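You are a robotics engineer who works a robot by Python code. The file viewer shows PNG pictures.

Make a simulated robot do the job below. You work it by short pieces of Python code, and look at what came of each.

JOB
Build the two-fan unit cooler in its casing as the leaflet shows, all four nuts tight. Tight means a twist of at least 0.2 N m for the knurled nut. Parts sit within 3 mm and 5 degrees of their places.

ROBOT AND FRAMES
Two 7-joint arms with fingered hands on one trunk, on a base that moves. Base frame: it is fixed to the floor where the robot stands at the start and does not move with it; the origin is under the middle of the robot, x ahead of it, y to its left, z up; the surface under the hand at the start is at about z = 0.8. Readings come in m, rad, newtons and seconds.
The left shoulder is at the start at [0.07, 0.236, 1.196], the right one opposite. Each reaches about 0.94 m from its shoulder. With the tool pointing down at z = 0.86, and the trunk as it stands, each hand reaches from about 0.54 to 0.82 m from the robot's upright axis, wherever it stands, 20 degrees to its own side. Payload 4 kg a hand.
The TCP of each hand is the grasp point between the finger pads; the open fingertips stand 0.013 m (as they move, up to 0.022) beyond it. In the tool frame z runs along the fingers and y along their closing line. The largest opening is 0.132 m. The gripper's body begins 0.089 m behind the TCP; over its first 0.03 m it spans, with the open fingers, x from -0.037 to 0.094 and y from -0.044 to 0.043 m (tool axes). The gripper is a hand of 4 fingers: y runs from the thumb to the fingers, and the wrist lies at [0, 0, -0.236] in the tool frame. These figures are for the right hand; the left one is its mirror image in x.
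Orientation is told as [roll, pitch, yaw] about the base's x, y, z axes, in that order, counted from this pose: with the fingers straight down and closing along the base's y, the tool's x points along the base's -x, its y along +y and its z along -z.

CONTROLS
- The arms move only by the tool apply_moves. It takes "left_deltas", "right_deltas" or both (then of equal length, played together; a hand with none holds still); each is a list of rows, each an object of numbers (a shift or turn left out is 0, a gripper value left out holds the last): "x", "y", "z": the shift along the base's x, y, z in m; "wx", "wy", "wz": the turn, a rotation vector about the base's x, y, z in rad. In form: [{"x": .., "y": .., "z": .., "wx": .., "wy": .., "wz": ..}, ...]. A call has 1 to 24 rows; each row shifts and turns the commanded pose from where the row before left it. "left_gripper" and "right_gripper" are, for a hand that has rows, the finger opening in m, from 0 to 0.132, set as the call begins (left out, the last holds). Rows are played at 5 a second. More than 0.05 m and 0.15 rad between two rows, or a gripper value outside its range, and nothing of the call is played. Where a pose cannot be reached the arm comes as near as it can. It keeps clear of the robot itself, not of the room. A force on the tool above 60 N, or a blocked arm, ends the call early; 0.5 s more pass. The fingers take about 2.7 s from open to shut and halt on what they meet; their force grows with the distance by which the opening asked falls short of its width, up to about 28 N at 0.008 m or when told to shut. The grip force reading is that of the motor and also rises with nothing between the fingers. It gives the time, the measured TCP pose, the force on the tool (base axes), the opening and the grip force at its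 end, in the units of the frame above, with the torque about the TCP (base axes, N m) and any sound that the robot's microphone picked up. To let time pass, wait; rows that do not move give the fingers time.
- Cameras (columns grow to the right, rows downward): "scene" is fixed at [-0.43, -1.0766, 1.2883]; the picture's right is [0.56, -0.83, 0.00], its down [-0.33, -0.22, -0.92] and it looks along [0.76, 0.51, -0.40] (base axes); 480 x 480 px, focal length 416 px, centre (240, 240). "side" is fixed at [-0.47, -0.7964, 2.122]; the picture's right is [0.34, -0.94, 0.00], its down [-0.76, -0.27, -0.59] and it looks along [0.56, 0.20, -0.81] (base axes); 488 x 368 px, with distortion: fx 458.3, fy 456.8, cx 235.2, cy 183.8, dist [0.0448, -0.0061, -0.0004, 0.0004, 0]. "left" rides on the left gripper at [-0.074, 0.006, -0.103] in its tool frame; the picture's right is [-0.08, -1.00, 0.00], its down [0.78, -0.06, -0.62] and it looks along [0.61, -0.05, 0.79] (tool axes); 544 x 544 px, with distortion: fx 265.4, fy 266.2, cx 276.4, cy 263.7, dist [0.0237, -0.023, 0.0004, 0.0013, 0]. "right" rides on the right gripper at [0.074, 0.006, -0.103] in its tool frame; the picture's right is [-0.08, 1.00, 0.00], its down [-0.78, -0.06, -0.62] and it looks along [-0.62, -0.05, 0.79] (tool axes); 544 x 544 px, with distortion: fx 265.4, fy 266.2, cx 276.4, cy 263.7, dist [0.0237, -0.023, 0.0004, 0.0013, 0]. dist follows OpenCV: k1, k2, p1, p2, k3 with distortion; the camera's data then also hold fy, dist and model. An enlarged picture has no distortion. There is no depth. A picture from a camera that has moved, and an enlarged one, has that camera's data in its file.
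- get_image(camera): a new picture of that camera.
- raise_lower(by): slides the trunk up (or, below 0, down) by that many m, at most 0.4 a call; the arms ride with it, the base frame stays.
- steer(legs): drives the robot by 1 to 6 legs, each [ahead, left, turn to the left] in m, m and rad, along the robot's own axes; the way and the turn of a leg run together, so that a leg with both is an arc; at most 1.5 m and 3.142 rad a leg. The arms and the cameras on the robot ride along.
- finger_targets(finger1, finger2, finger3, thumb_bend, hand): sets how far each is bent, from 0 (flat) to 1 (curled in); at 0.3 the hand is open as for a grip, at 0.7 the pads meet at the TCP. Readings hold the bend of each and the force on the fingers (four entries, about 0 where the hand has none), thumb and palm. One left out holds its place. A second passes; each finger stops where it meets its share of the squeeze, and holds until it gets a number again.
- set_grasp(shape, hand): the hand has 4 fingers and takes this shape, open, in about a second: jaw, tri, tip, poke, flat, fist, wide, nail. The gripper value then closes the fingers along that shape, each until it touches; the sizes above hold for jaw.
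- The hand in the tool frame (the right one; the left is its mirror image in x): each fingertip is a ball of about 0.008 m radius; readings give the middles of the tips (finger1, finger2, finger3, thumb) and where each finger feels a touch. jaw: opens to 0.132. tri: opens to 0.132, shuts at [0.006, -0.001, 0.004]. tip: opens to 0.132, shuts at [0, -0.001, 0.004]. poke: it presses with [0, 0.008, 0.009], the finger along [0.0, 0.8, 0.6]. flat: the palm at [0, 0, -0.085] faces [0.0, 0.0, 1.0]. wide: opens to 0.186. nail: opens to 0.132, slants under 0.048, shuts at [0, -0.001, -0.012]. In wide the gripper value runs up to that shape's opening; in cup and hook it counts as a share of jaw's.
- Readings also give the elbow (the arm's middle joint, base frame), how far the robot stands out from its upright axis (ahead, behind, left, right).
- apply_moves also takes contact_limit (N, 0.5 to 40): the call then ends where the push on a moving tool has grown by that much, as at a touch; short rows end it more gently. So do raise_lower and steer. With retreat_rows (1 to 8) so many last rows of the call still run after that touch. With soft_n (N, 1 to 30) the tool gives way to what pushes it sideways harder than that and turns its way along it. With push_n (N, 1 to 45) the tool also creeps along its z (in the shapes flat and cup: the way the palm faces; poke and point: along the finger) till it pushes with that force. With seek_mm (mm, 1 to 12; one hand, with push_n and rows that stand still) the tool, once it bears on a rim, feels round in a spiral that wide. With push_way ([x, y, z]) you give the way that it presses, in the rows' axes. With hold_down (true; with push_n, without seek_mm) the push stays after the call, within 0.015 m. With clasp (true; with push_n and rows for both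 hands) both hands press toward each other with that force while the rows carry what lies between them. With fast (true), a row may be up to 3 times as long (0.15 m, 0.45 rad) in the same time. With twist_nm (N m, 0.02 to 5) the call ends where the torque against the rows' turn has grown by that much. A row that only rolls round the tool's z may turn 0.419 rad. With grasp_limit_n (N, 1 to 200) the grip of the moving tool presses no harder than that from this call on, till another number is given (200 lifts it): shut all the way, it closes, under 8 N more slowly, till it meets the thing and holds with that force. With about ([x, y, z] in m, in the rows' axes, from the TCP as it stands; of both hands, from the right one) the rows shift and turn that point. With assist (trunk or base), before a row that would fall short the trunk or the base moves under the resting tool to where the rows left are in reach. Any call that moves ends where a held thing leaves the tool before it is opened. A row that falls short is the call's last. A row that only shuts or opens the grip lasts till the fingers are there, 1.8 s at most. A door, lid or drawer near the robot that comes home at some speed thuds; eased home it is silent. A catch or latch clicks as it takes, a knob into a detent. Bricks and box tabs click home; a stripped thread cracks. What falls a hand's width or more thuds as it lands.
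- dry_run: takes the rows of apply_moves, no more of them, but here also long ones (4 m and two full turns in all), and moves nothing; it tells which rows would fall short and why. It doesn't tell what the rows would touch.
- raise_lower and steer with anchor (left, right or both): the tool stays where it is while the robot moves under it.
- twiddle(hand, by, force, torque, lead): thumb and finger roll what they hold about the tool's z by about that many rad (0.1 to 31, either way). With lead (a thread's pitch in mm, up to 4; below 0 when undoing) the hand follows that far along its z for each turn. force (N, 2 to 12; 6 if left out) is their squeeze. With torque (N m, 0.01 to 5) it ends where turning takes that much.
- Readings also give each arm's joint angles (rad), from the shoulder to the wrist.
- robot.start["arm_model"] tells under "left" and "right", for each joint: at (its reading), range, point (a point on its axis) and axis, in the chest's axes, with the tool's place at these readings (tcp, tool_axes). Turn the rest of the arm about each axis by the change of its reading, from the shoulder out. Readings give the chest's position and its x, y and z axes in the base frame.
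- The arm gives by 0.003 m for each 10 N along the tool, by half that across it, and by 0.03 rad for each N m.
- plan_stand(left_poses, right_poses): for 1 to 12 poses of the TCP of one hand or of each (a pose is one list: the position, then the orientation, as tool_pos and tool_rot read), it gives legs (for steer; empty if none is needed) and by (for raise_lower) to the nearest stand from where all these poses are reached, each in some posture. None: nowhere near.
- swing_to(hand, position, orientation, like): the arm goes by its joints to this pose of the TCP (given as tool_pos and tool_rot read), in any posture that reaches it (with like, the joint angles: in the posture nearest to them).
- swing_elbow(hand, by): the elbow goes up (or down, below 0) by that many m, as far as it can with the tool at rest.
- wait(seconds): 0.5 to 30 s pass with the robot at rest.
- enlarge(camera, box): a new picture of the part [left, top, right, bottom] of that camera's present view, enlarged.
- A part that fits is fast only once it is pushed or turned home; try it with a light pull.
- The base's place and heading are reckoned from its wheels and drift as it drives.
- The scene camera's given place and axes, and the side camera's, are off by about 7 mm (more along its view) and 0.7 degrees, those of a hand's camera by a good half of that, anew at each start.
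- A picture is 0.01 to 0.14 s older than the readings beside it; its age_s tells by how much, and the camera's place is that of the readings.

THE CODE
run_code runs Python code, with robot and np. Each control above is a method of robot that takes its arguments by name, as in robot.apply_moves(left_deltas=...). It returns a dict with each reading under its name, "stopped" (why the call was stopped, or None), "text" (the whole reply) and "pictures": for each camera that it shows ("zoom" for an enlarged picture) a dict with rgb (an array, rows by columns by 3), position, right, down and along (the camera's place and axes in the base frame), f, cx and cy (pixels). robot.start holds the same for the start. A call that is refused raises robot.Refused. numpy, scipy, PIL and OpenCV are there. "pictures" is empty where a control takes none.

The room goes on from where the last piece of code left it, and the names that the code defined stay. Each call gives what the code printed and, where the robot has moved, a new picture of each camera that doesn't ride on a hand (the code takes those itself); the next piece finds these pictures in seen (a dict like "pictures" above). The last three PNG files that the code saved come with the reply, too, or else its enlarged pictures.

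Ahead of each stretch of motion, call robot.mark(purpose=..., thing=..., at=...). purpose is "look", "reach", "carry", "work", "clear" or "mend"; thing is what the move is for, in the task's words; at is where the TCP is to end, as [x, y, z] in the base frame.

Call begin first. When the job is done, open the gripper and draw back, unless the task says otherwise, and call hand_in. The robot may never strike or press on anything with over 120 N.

Request:
begin()

```text
The code runs in /workdir/runs/start0.
time: 0.0
left_tool_pos: [0.4789, -0.072, 1.0537]
left_tool_rot: [0.002, 0.001, 0.0]
left_ft_force: [0.2, 0.0, 0.0]
left_torque: [-0.02, -0.02, 0.02]
left_opening: 0.1318
left_gripper_force: 0.1
left_shape: jaw
left_bend: [0.3, 0.3, 0.3, 0.3]
left_finger forces: [0.1, 0.0, 0.0, 0.1, 0.0, 0.0]
left_fingertips: [[-0.0227, 0.0743, 0.0049], [-0.0001, 0.0745, 0.0051], [0.0224, 0.0737, 0.0053], [0.0006, -0.0761, 0.0043]]
left_joint angles: [2.285, -0.037, -1.948, 1.564, -1.166, 0.714, -1.531]
left_elbow: [0.3369, 0.1945, 1.4147]
right_tool_pos: [0.4423, -0.4681, 1.0695]
right_tool_rot: [0.002, 0.001, -0.001]
right_ft_force: [-0.2, -0.7, -0.2]
right_torque: [-0.03, 0.02, 0.01]
right_opening: 0.1318
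right_gripper_force: 0.1
right_shape: jaw
right_bend: [0.3, 0.3, 0.3, 0.3]
right_finger forces: [0.1, 0.0, 0.1, 0.1, 0.2, 0.1]
right_fingertips: [[0.0228, 0.074, 0.0045], [-0.0001, 0.074, 0.0043], [-0.0221, 0.074, 0.0049], [-0.0003, -0.0747, 0.0046]]
right_joint angles: [-0.201, 2.272, 0.199, 1.848, -1.293, 0.635, 0.515]
right_elbow: [0.1457, -0.4983, 1.4143]
trunk travel left (down, up): [-0.675, 0.265]
robot x, y, heading: [0.0015, 0.0041, 0.001]
stands out: [0.58, 0.288, 0.297, 0.581]
chest position: [0.003, -0.0011, 1.195]
chest axes: [[1.0, 0.0, -0.003], [0.0, 1.0, 0.0019], [0.003, -0.0019, 1.0]]
at 0 s; pictures: scene, side
```

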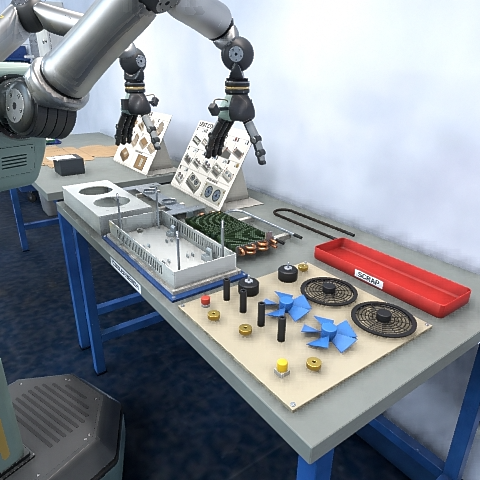

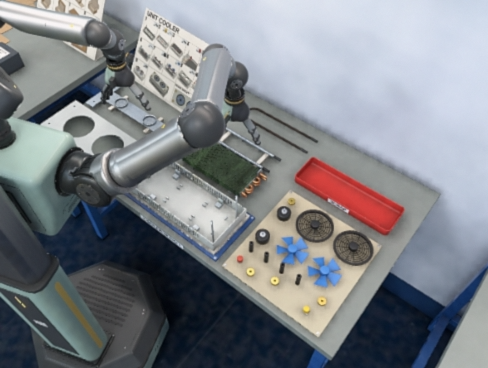

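```python
from PIL import Image
import os
def sv(p,name,scale=1):
    im=Image.fromarray(np.asarray(p['rgb'] if isinstance(p,dict) else p).astype(np.uint8))
    if scale!=1: im=im.resize((int(im.width*scale),int(im.height*scale)),Image.LANCZOS)
    im.save(name)
print(robot.start.keys())
L=robot.get_image(camera='left'); R=robot.get_image(camera='right')
print(L['text'])
print(L.keys())
pl=L['pictures']['left']; pr=R['pictures']['right']
print({k:v for k,v in pl.items() if k!='rgb'})
sv(pl,'l.png',1.6); sv(pr,'r.png',1.6)
print(robot.start['arm_model'])
print(os.getcwd(), os.listdir('.'))
```

```text
dict_keys(['stopped', 'text', 'time', 'left_tool_pos', 'left_tool_rot', 'left_ft_force', 'left_torque', 'left_opening', 'left_gripper_force', 'left_shape', 'left_bend', 'left_finger forces', 'left_fingertips', 'left_joint angles', 'left_elbow', 'right_tool_pos', 'right_tool_rot', 'right_ft_force', 'right_torque', 'right_opening', 'right_gripper_force', 'right_shape', 'right_bend', 'right_finger forces', 'right_fingertips', 'right_joint angles', 'right_elbow', 'trunk travel left (down, up)', 'robot x, y, heading', 'stands out', 'chest position', 'chest axes', 'pictures', 'arm_model'])
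taken
dict_keys(['stopped', 'text', 'taken', 'pictures'])
{'position': array([ 0.554 , -0.0653,  1.1573]), 'right': array([ 7.900e-02, -9.969e-01, -6.000e-04]), 'down': array([-0.7847, -0.0626,  0.6167]), 'along': array([-0.6148, -0.0482, -0.7872]), 'f': 265.4, 'cx': 276.4, 'cy': 263.7, 'fy': 266.2, 'dist': array([ 0.0237, -0.023 ,  0.0004,  0.0013,  0.    ]), 'model': 'radial', 'age_s': 0.03}
{'left': {'at': [2.28446, -0.03648, -1.94814, 1.56382, -1.16658, 0.71436, -1.5303], 'range': [[-1.15192, 2.96706], [-0.40143, 2.56563], [-2.56563, 2.56563], [0.03491, 2.51327], [-1.46608, 1.46608], [-2.00713, 2.00713], [-3.00197, 3.00197]], 'point': [[0.0664, 0.1646, 0.0002], [0.0664, 0.2378, 0.0], [0.1449, 0.2341, 0.0684], [0.3349, 0.1964, 0.2187], [0.4206, -0.065, 0.1571], [0.4722, -0.0672, 0.0981], [0.4725, -0.0674, 0.0431]], 'axis': [[0.0, -1.0, 0.0019], [-0.6569, 0.0014, 0.754], [-0.7535, 0.0352, -0.6566], [0.6208, 0.3668, -0.6928], [-0.7519, 0.0286, -0.6586], [0.0403, 0.9992, -0.0026], [-0.0046, 0.0027, 1.0]], 'slides': [False, False, False, False, False, False, False], 'tcp': [0.4733, -0.0679, -0.1382], 'tool_axes': [[-1.0, -0.0002, -0.0046], [-0.0002, 1.0, -0.0027], [0.0046, -0.0027, -1.0]]}, 'right': {'at': [-0.20141, 2.27277, 0.19967, 1.84778, -1.29329, 0.636, 0.51522], 'range': [[-1.15192, 2.96706], [-0.40143, 2.56563], [-2.56563, 2.56563], [0.03491, 2.51327], [-1.46608, 1.46608], [-2.00713, 2.00713], [-3.00197, 3.00197]], 'point': [[0.0664, -0.16, 0.0008], [0.0664, -0.2332, 0.0009], [0.0796, -0.3127, 0.0671], [0.1417, -0.494, 0.2199], [0.4113, -0.423, 0.178], [0.4345, -0.4638, 0.1151], [0.4348, -0.4639, 0.0601]], 'axis': [[0.0, -1.0, 0.0019], [-0.9804, 0.0004, 0.1971], [0.1273, -0.7624, 0.6345], [-0.047, 0.6343, 0.7716], [0.3934, -0.6983, 0.598], [0.8701, 0.4928, 0.0029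], [0.005, -0.0029, -1.0]], 'slides': [False, False, False, False, False, False, False], 'tcp': [0.4357, -0.4644, -0.1213], 'tool_axes': [[-1.0, 0.0, -0.005], [0.0, 1.0, -0.0029], [0.005, -0.0029, -1.0]]}}
/workdir/runs/start0 ['now.json', '.link', 'r.png', '.new', '.mark', '.shown', 'l.png', 'printed.txt', 'pics']
at 0 s; pictures: l.png, r.png
```

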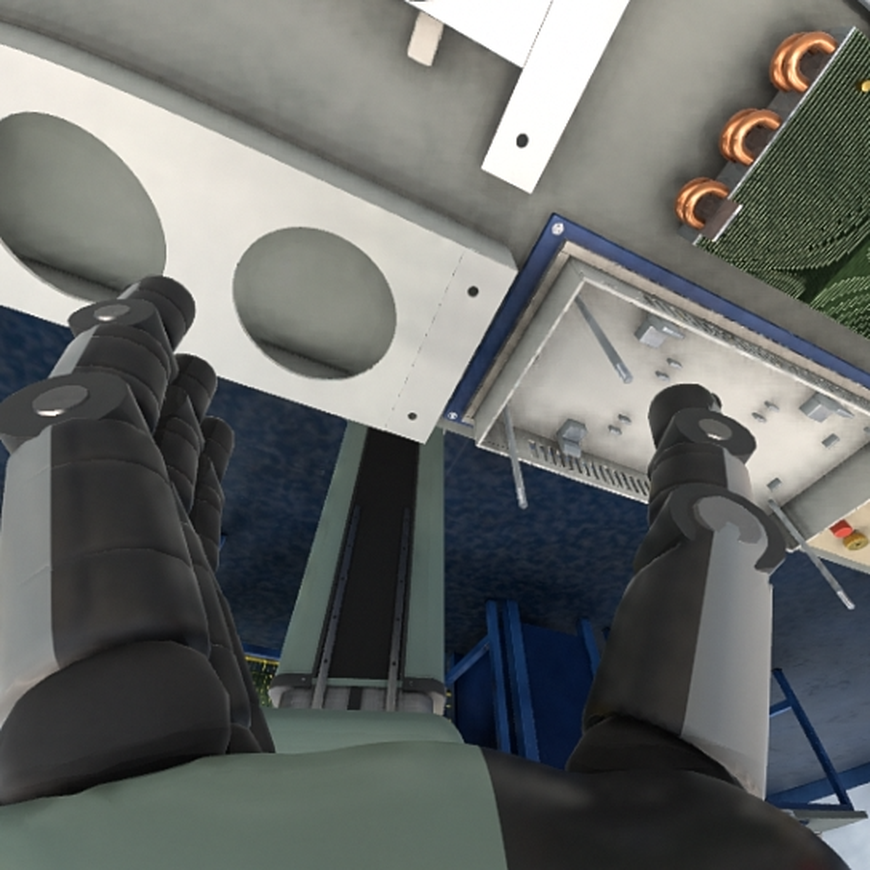

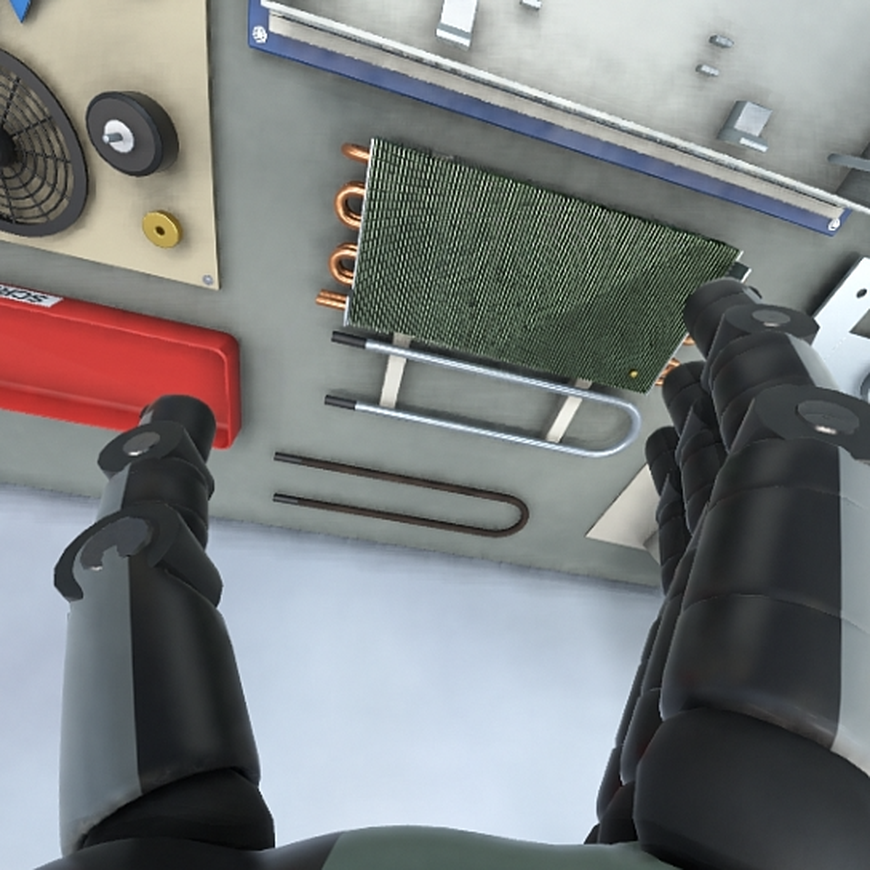

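```python
def zoom(cam,box,name=None,scale=1):
    r=robot.enlarge(camera=cam,box=[int(b) for b in box])
    p=r['pictures']['zoom']
    if name: sv(p,name,scale)
    return p
z=zoom('scene',[165,115,260,210],'a.png',1.5)
print({k:v for k,v in z.items() if k!='rgb'}, z['rgb'].shape)
z=zoom('side',[125,5,225,125],'b.png',1.5)
print(z['rgb'].shape)
```

```text
{'position': array([-0.43  , -1.0766,  1.2883]), 'right': array([ 0.5572, -0.8304,  0.    ]), 'down': array([-0.3292, -0.2209, -0.918 ]), 'along': array([ 0.7623,  0.5115, -0.3965]), 'f': 2102.3, 'cx': 378.9, 'cy': 631.6, 'age_s': 0.055} (480, 480, 3)
(372, 488, 3)
at 0 s; pictures: a.png, b.png
```

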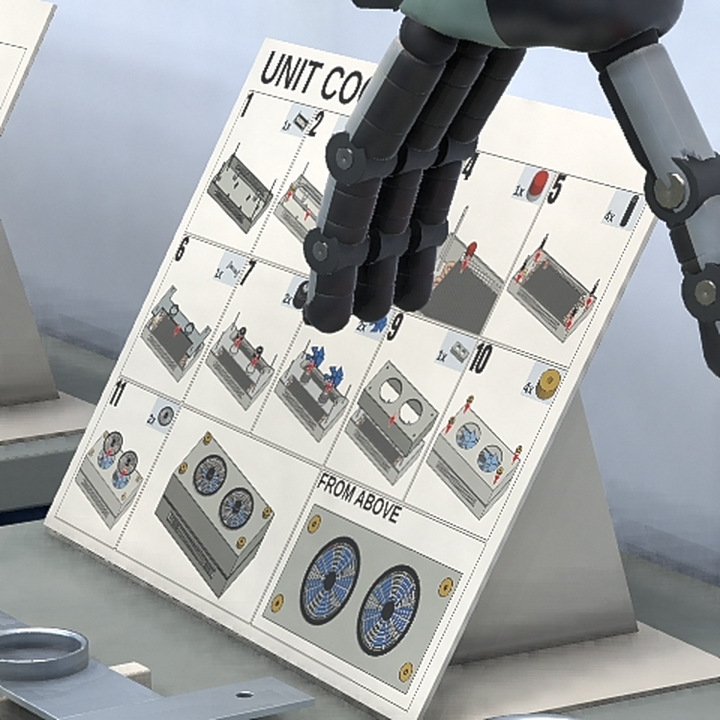

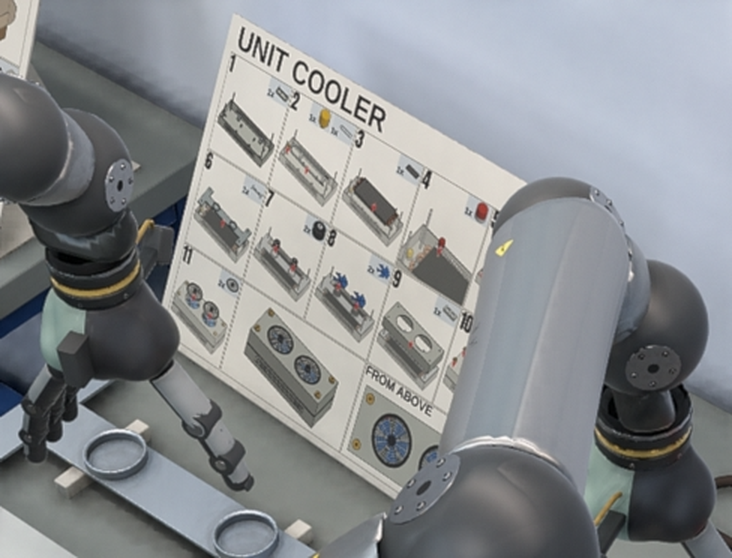

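```python
def tile(ims,name,cols=2,size=None):
    ims=[Image.fromarray(np.asarray(i['rgb'] if isinstance(i,dict) else i).astype(np.uint8)) for i in ims]
    if size: ims=[i.resize((size,int(size*i.height/i.width)),Image.LANCZOS) for i in ims]
    w=max(i.width for i in ims); h=max(i.height for i in ims)
    rows=(len(ims)+cols-1)//cols
    T=Image.new('RGB',(w*cols,h*rows))
    for k,i in enumerate(ims): T.paste(i,((k%cols)*w,(k//cols)*h))
    T.save(name)
a=zoom('side',[138,12,188,56]); b=zoom('side',[170,26,214,70]);
c=zoom('side',[134,38,184,82]); d=zoom('side',[160,55,210,99])
tile([a,b,c,d],'a.png',2,700)
a=zoom('scene',[218,130,254,166]); b=zoom('scene',[176,140,216,180]);
c=zoom('scene',[200,150,244,194]); d=zoom('scene',[170,160,230,210])
tile([a,b,c,d],'b.png',2,700)
```

```text
at 0 s; pictures: a.png, b.png
```

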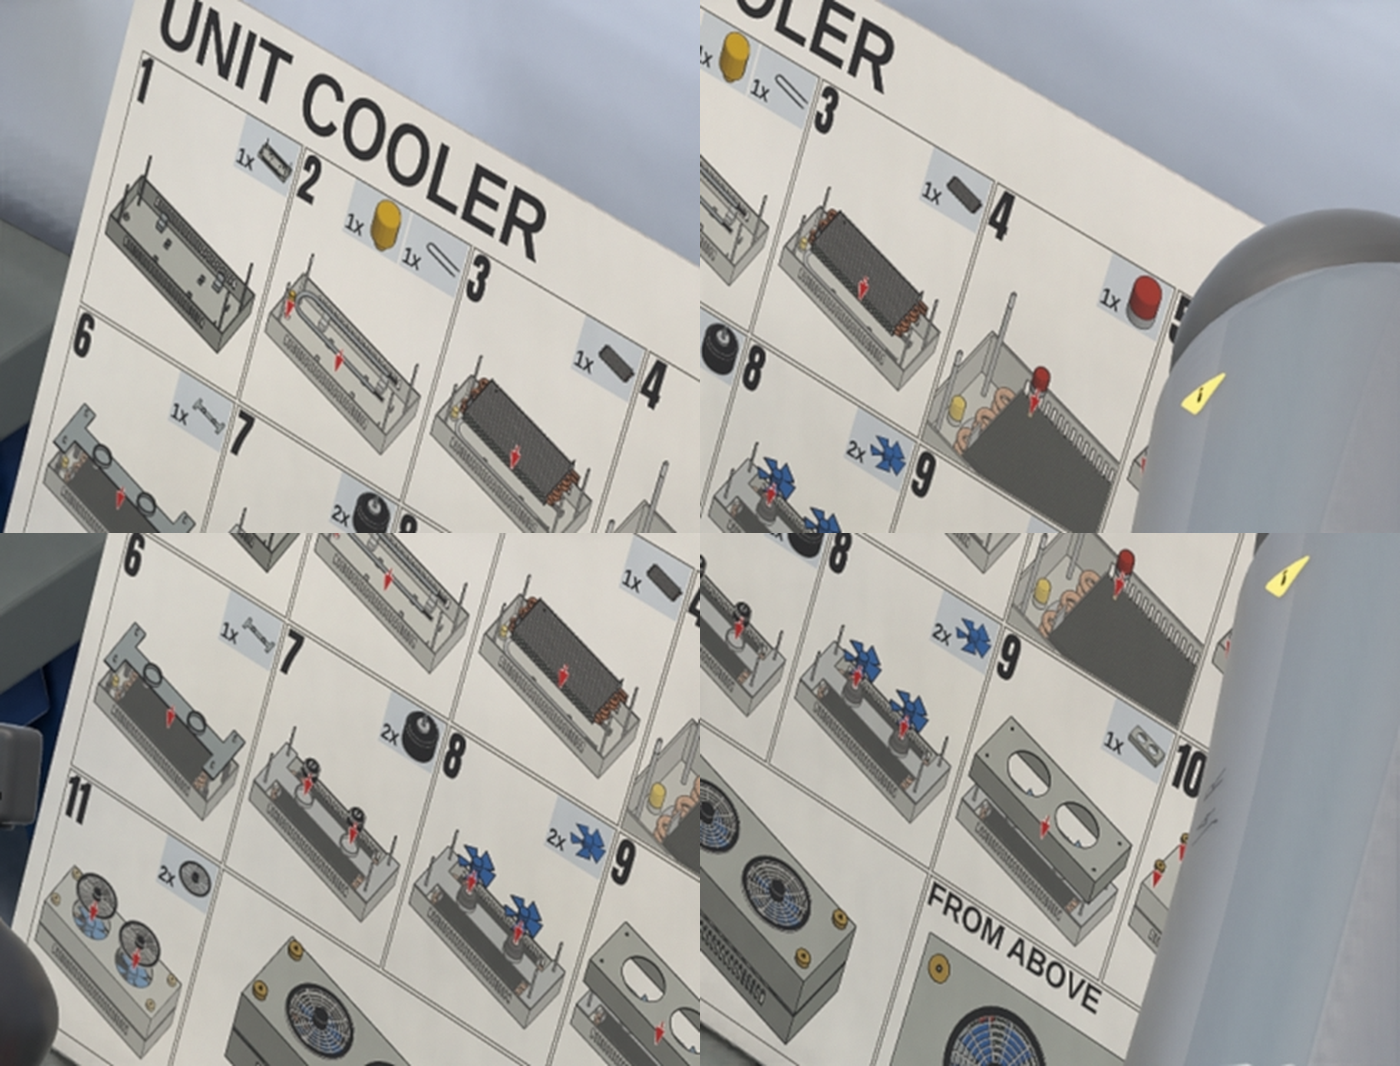

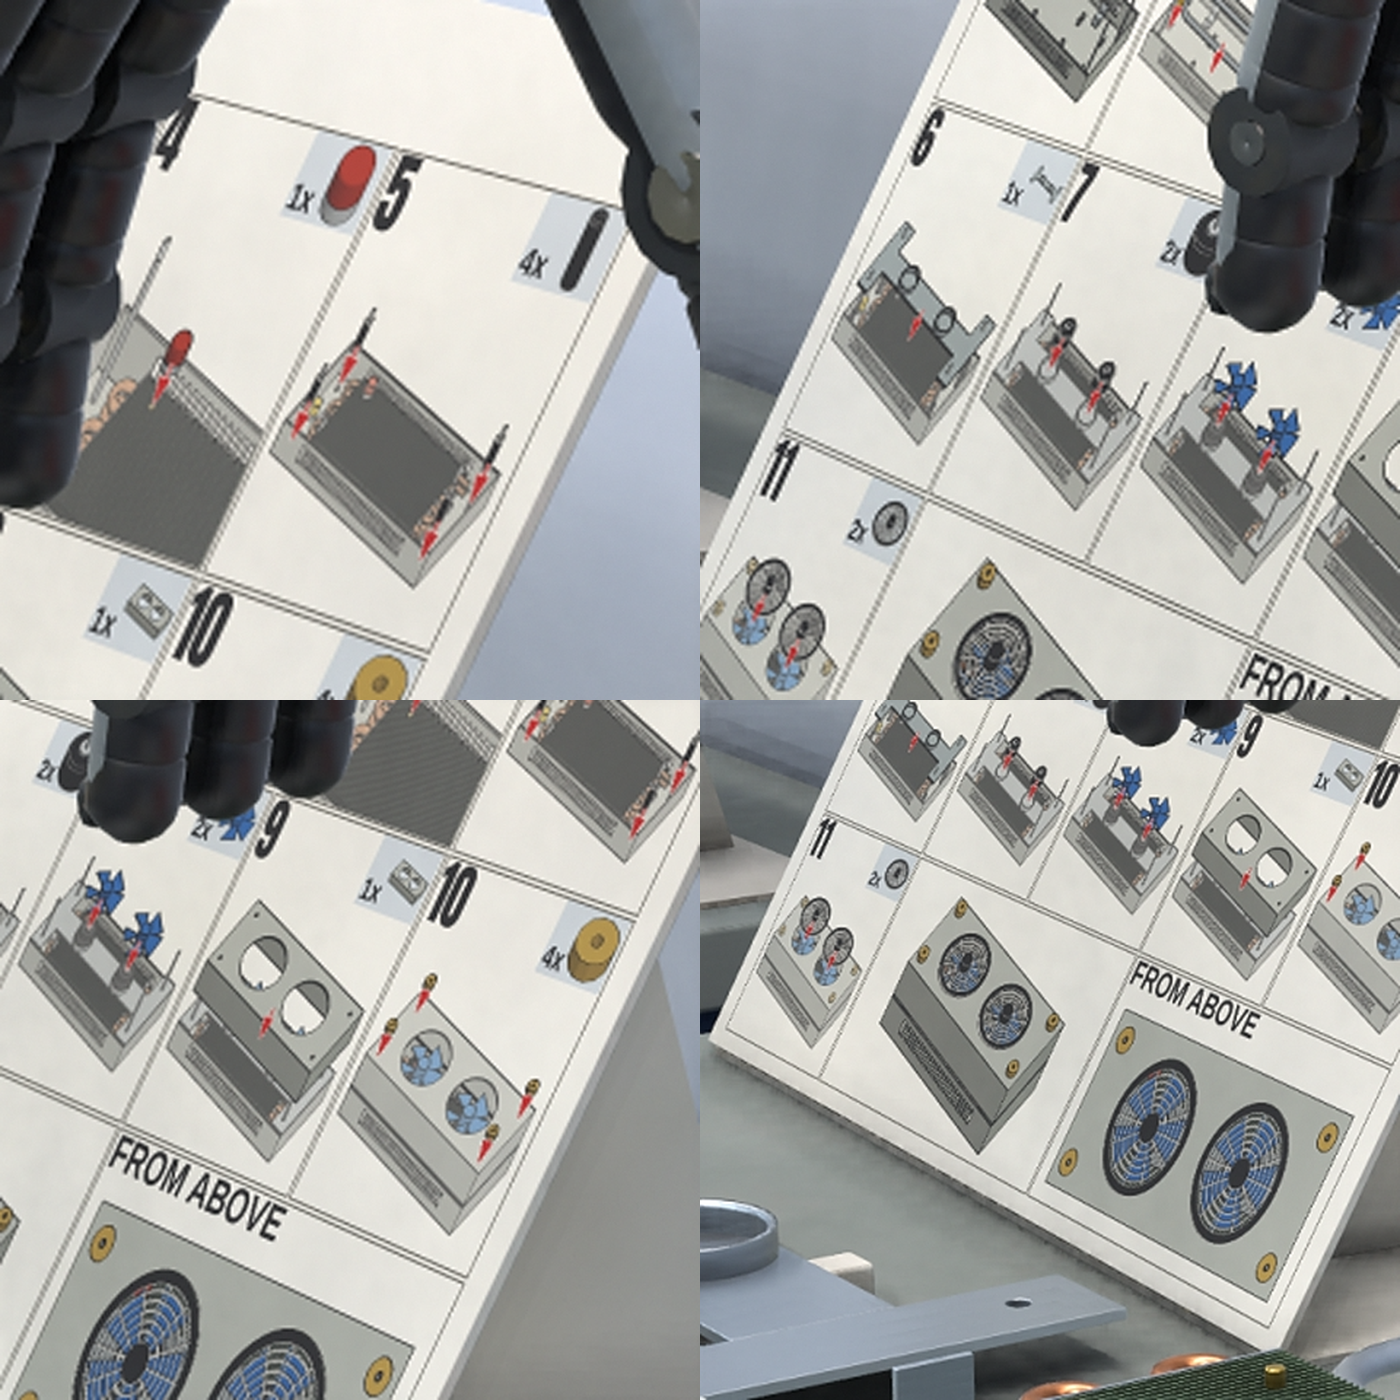

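```python
a=zoom('scene',[100,190,260,310]); b=zoom('scene',[180,250,340,410]);
c=zoom('scene',[280,250,440,410]); d=zoom('scene',[50,150,210,260])
tile([a,b,c,d],'a.png',2,750)
a=zoom('side',[120,140,270,270]); b=zoom('side',[220,180,390,340]);
c=zoom('side',[30,70,180,190]); d=zoom('side',[180,90,330,210])
tile([a,b,c,d],'b.png',2,750)
```

```text
at 0 s; pictures: a.png, b.png
```

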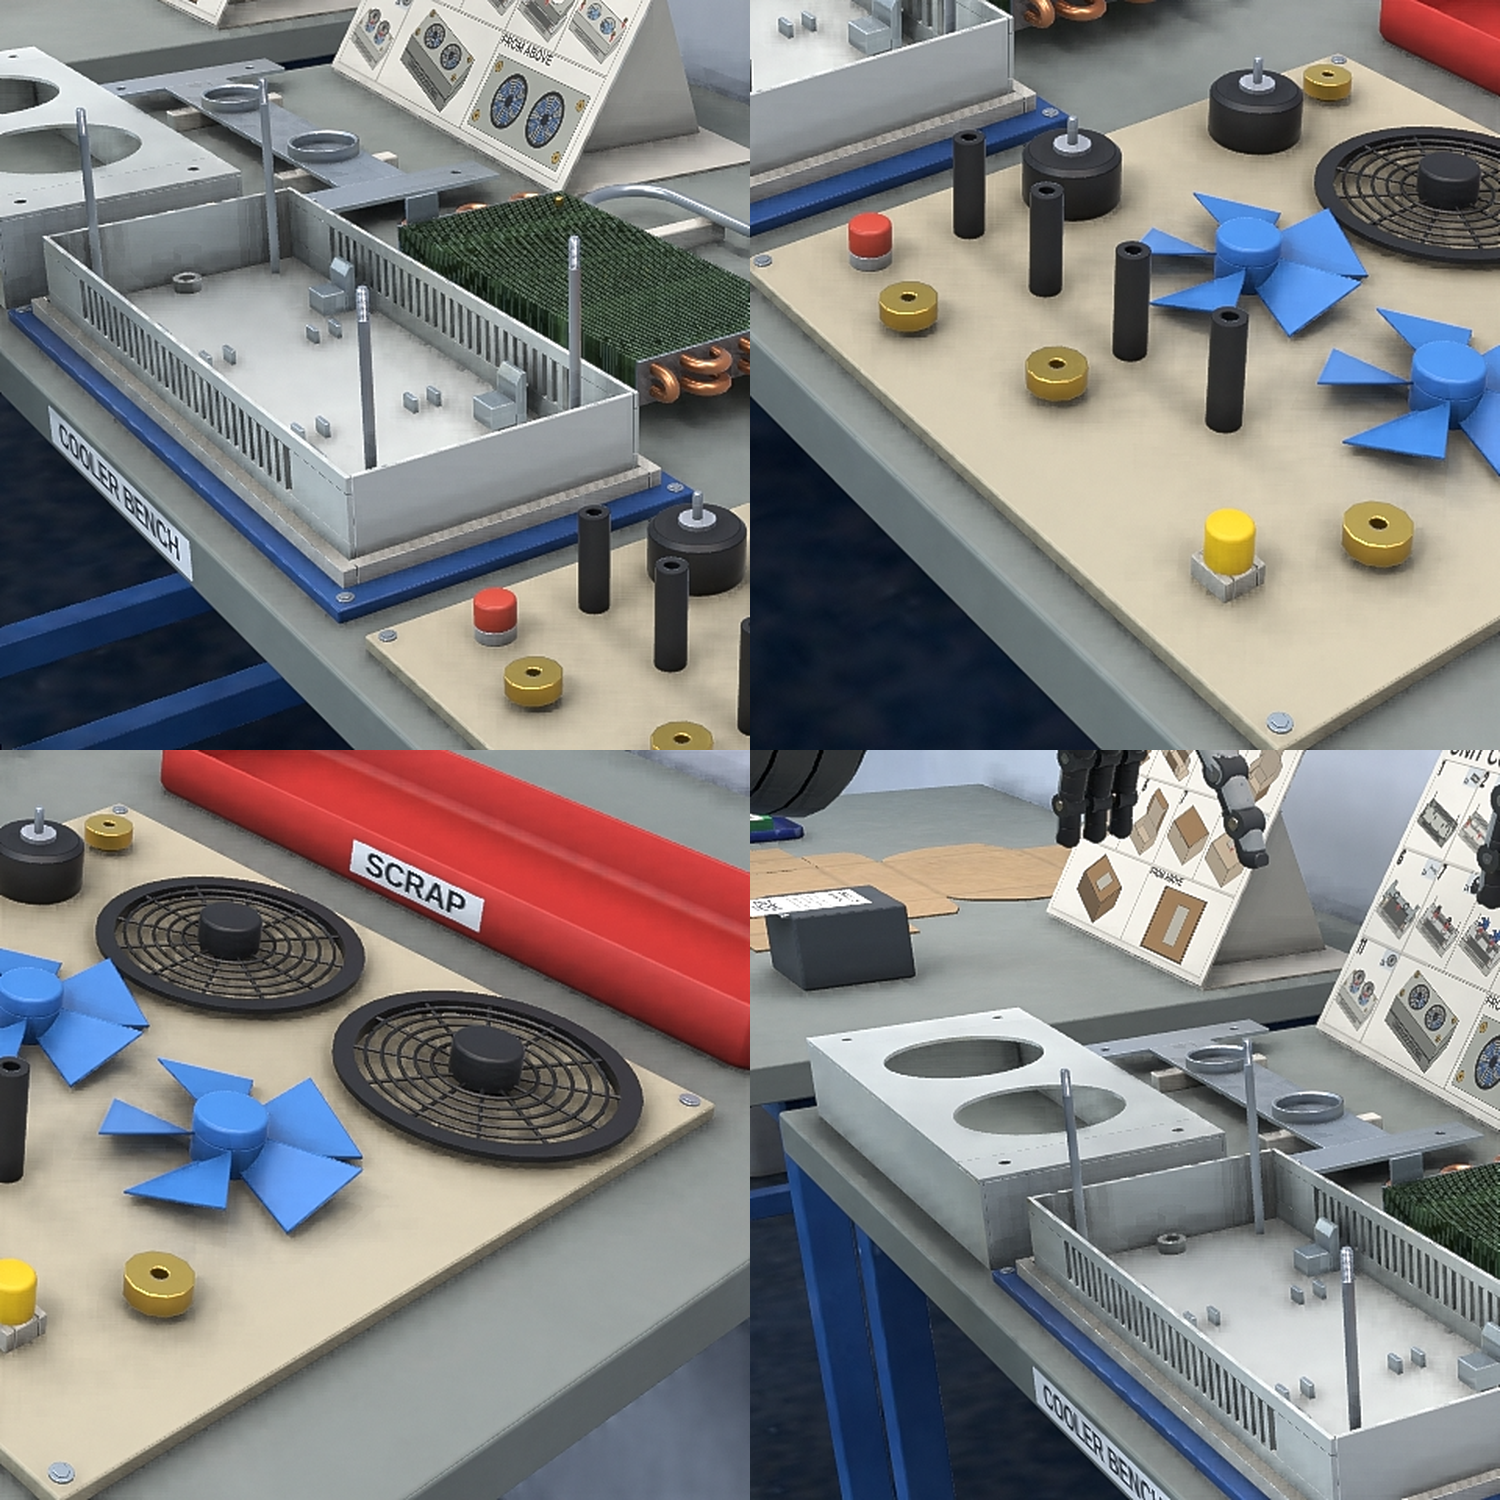

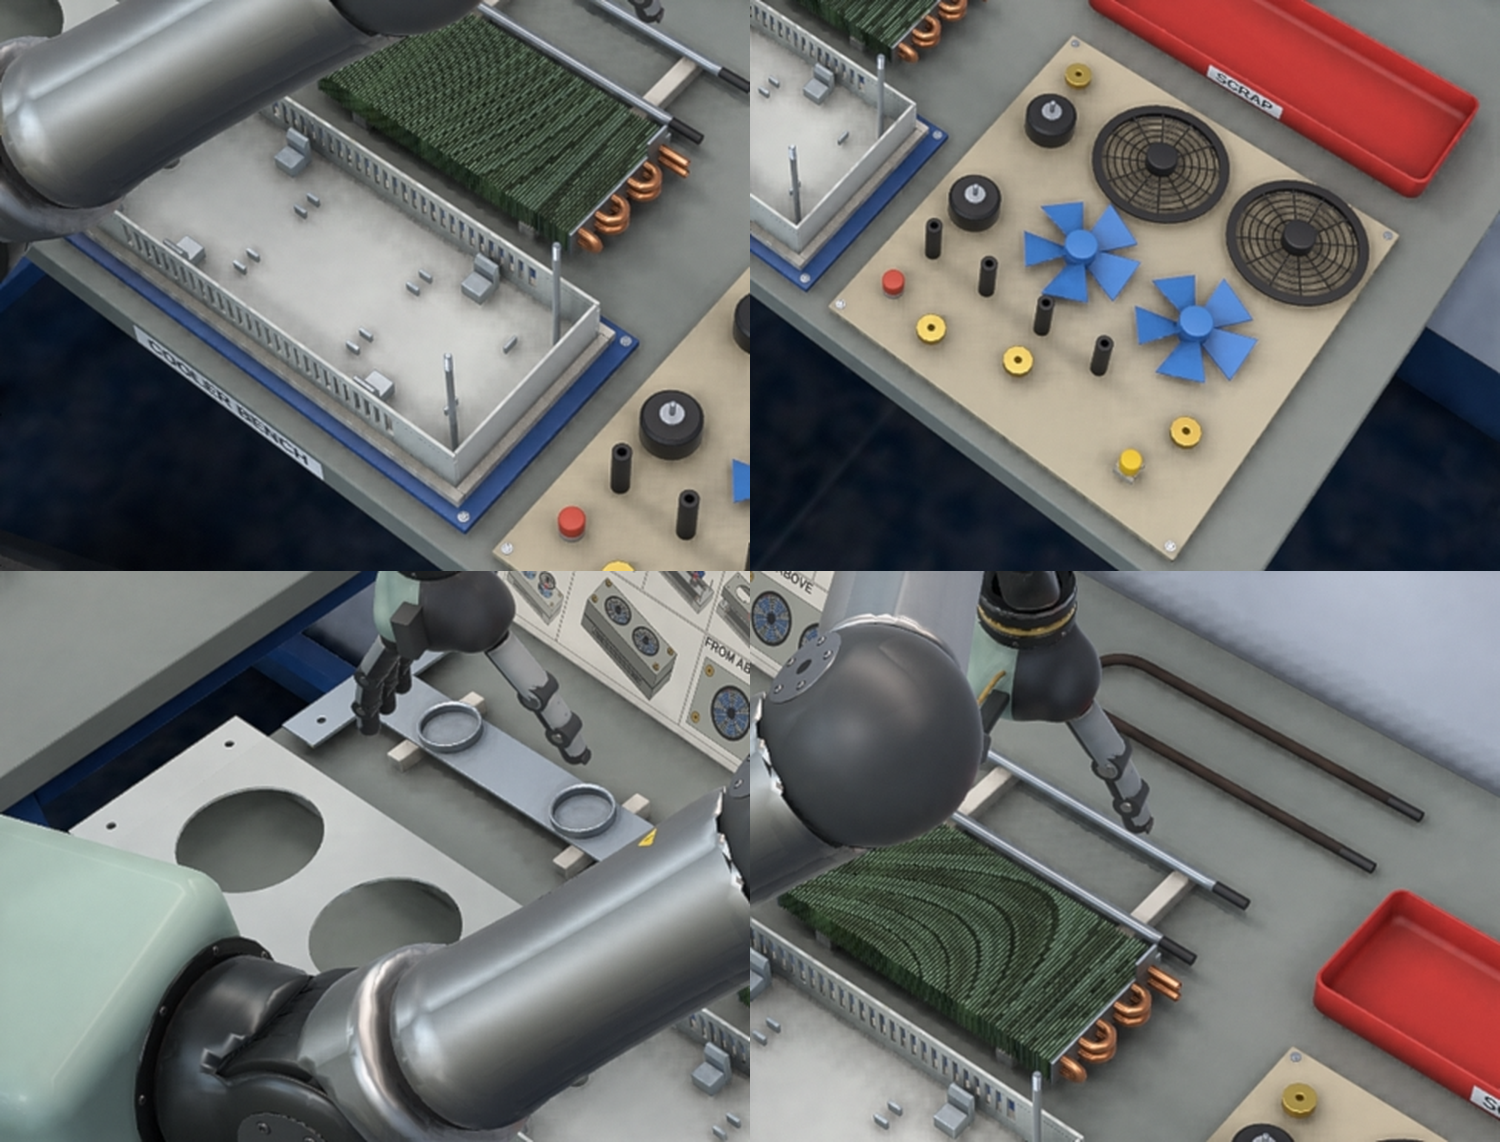

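```python
import cv2, pickle
from scipy.spatial.transform import Rotation as Rot
from scipy.optimize import least_squares
np.set_printoptions(precision=4,suppress=True,linewidth=160)
def camR(p):
    M=np.array([p['right'],p['down'],p['along']],float)
    U,_,Vt=np.linalg.svd(M); return U@Vt
def proj(p,P):
    P=np.atleast_2d(np.array(P,float)); q=(P-p['position'])@camR(p).T
    x=q[:,0]/q[:,2]; y=q[:,1]/q[:,2]
    d=p.get('dist')
    if d is not None:
        r2=x*x+y*y; k=1+d[0]*r2+d[1]*r2*r2+d[4]*r2**3
        x,y=x*k+2*d[2]*x*y+d[3]*(r2+2*x*x), y*k+d[2]*(r2+2*y*y)+2*d[3]*x*y
    return np.stack([p['f']*x+p['cx'],p.get('fy',p['f'])*y+p['cy']],1)
def ray(p,uv):
    K=np.array([[p['f'],0,p['cx']],[0,p.get('fy',p['f']),p['cy']],[0,0,1.]])
    d=p.get('dist'); d=np.zeros(5) if d is None else np.array(d,float)
    n=cv2.undistortPoints(np.array(uv,float).reshape(-1,1,2),K,d).reshape(-1,2)
    v=np.c_[n,np.ones(len(n))]@camR(p)
    return v/np.linalg.norm(v,axis=1,keepdims=True)
def onz(p,uv,z):
    v=ray(p,uv); t=(z-p['position'][2])/v[:,2]
    r=p['position']+v*t[:,None]
    return r[0] if len(r)==1 else r
def tri(obs):
    A=np.zeros((3,3)); b=np.zeros(3); rs=[]
    for p,uv in obs:
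        v=ray(p,uv)[0]; M=np.eye(3)-np.outer(v,v); A+=M; b+=M@p['position']; rs.append((M,p['position']))
    X=np.linalg.solve(A,b)
    return X,[float(np.linalg.norm(M@(X-o))) for M,o in rs]
def ortho(p,z,x0,x1,y0,y1,res=0.001,yaw=0):
    xs=np.arange(x1,x0,-res); ys=np.arange(y1,y0,-res)
    X,Y=np.meshgrid(xs,ys,indexing='ij'); c,s=np.cos(yaw),np.sin(yaw)
    P=np.c_[(c*X-s*Y).ravel(),(s*X+c*Y).ravel(),np.full(X.size,z)]
    uv=proj(p,P).astype(np.float32)
    q=(P-p['position'])@camR(p).T
    bad=(q[:,2]<0.01)|(np.hypot(q[:,0],q[:,1])>1.6*q[:,2]); uv[bad]=-10
    return cv2.remap(np.asarray(p['rgb']).astype(np.uint8),uv[:,0].reshape(X.shape),uv[:,1].reshape(X.shape),cv2.INTER_CUBIC)
S0=robot.start['pictures']['scene']; D0=robot.start['pictures']['side']
o=ortho(D0,0.8,-0.2,1.0,-1.2,0.5,0.00125)
for x in np.arange(-0.2,1.01,0.1):
    r=int((1.0-x)/0.00125); cv2.line(o,(0,r),(o.shape[1],r),(255,255,0),1); cv2.putText(o,'%.1f'%x,(2,r-2),0,0.5,(255,0,0),1)
for y in np.arange(-1.2,0.51,0.1):
    c=int((0.5-y)/0.00125); cv2.line(o,(c,0),(c,o.shape[0]),(255,255,0),1); cv2.putText(o,'%.1f'%y,(c+2,12),0,0.5,(255,0,0),1)
sv(o,'a.png')
a=zoom('left',[270,120,544,394]); b=zoom('right',[150,0,544,350])
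sv(a,'b.png',2); sv(b,'c.png',2)
```

```text
at 0 s; pictures: a.png, b.png, c.png
```

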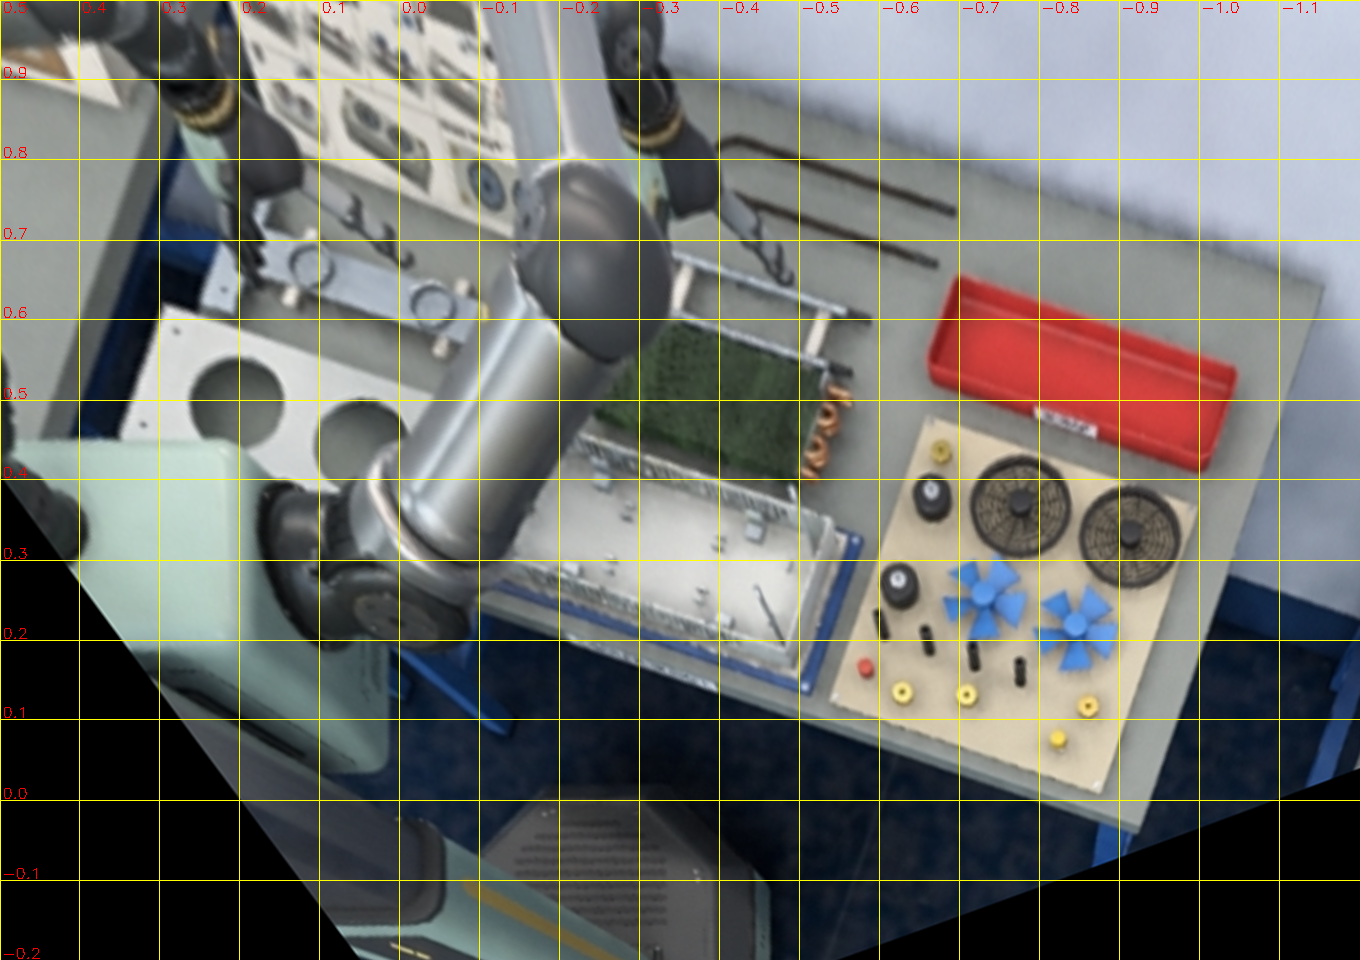

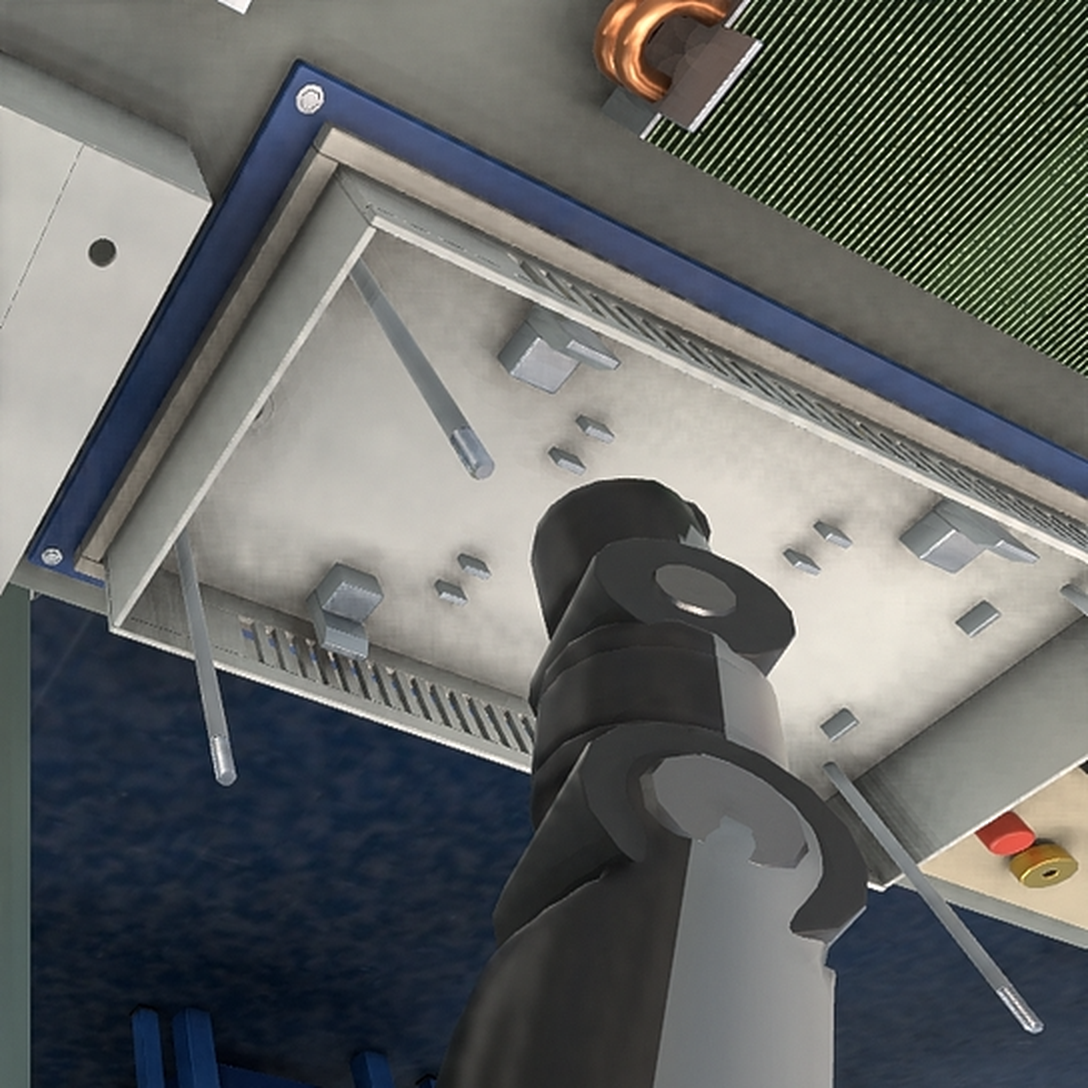

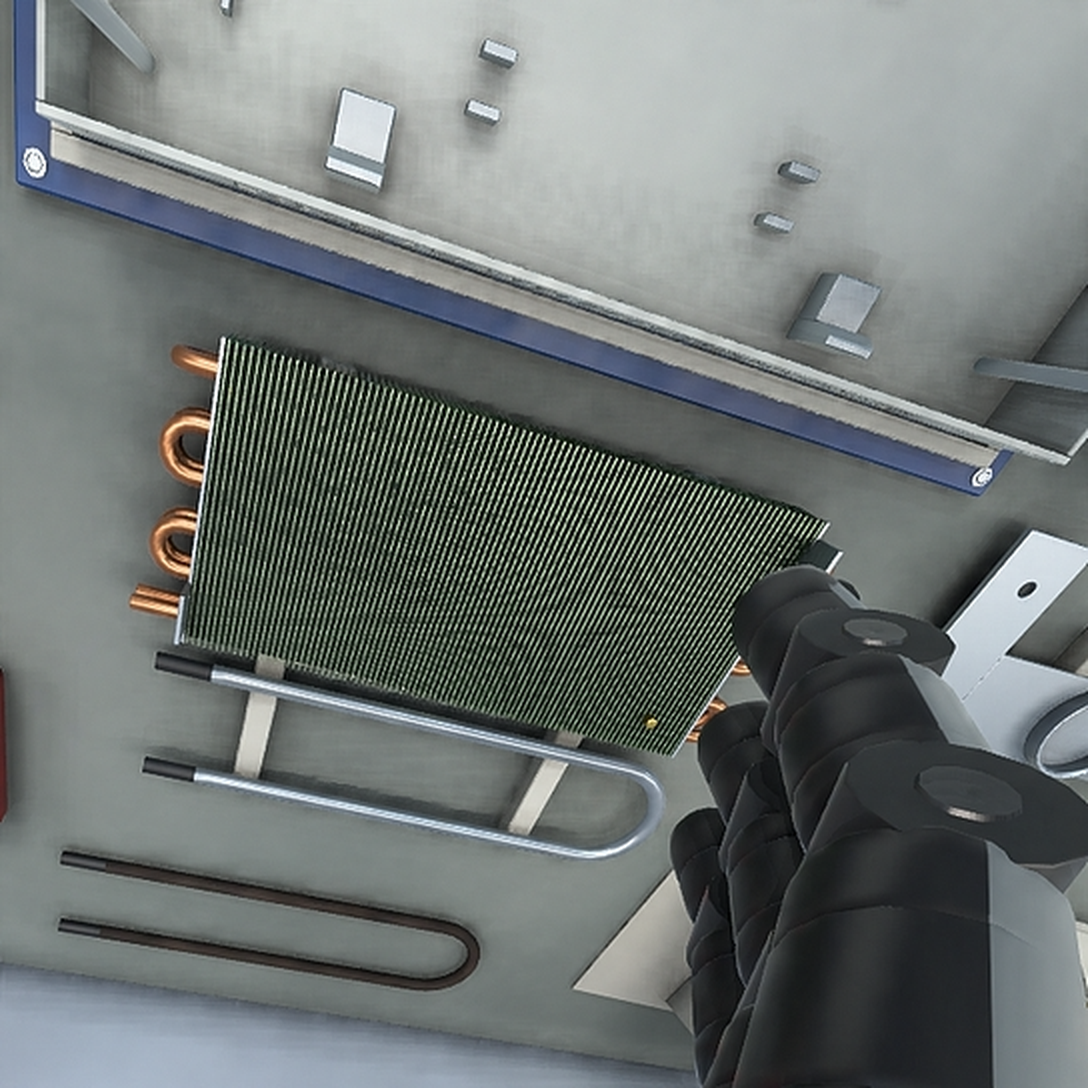

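```python
a=zoom('left',[400,0,544,170]); b=zoom('left',[240,0,410,150]);
c=zoom('scene',[150,195,230,245]); d=zoom('scene',[220,215,310,265])
tile([a,b,c,d],'a.png',2,750)
a=zoom('scene',[115,175,185,225]); b=zoom('side',[75,85,175,150]);
c=zoom('right',[440,130,544,260]); d=zoom('scene',[185,195,265,245])
tile([a,b,c,d],'b.png',2,750)
```

```text
at 0 s; pictures: a.png, b.png
```

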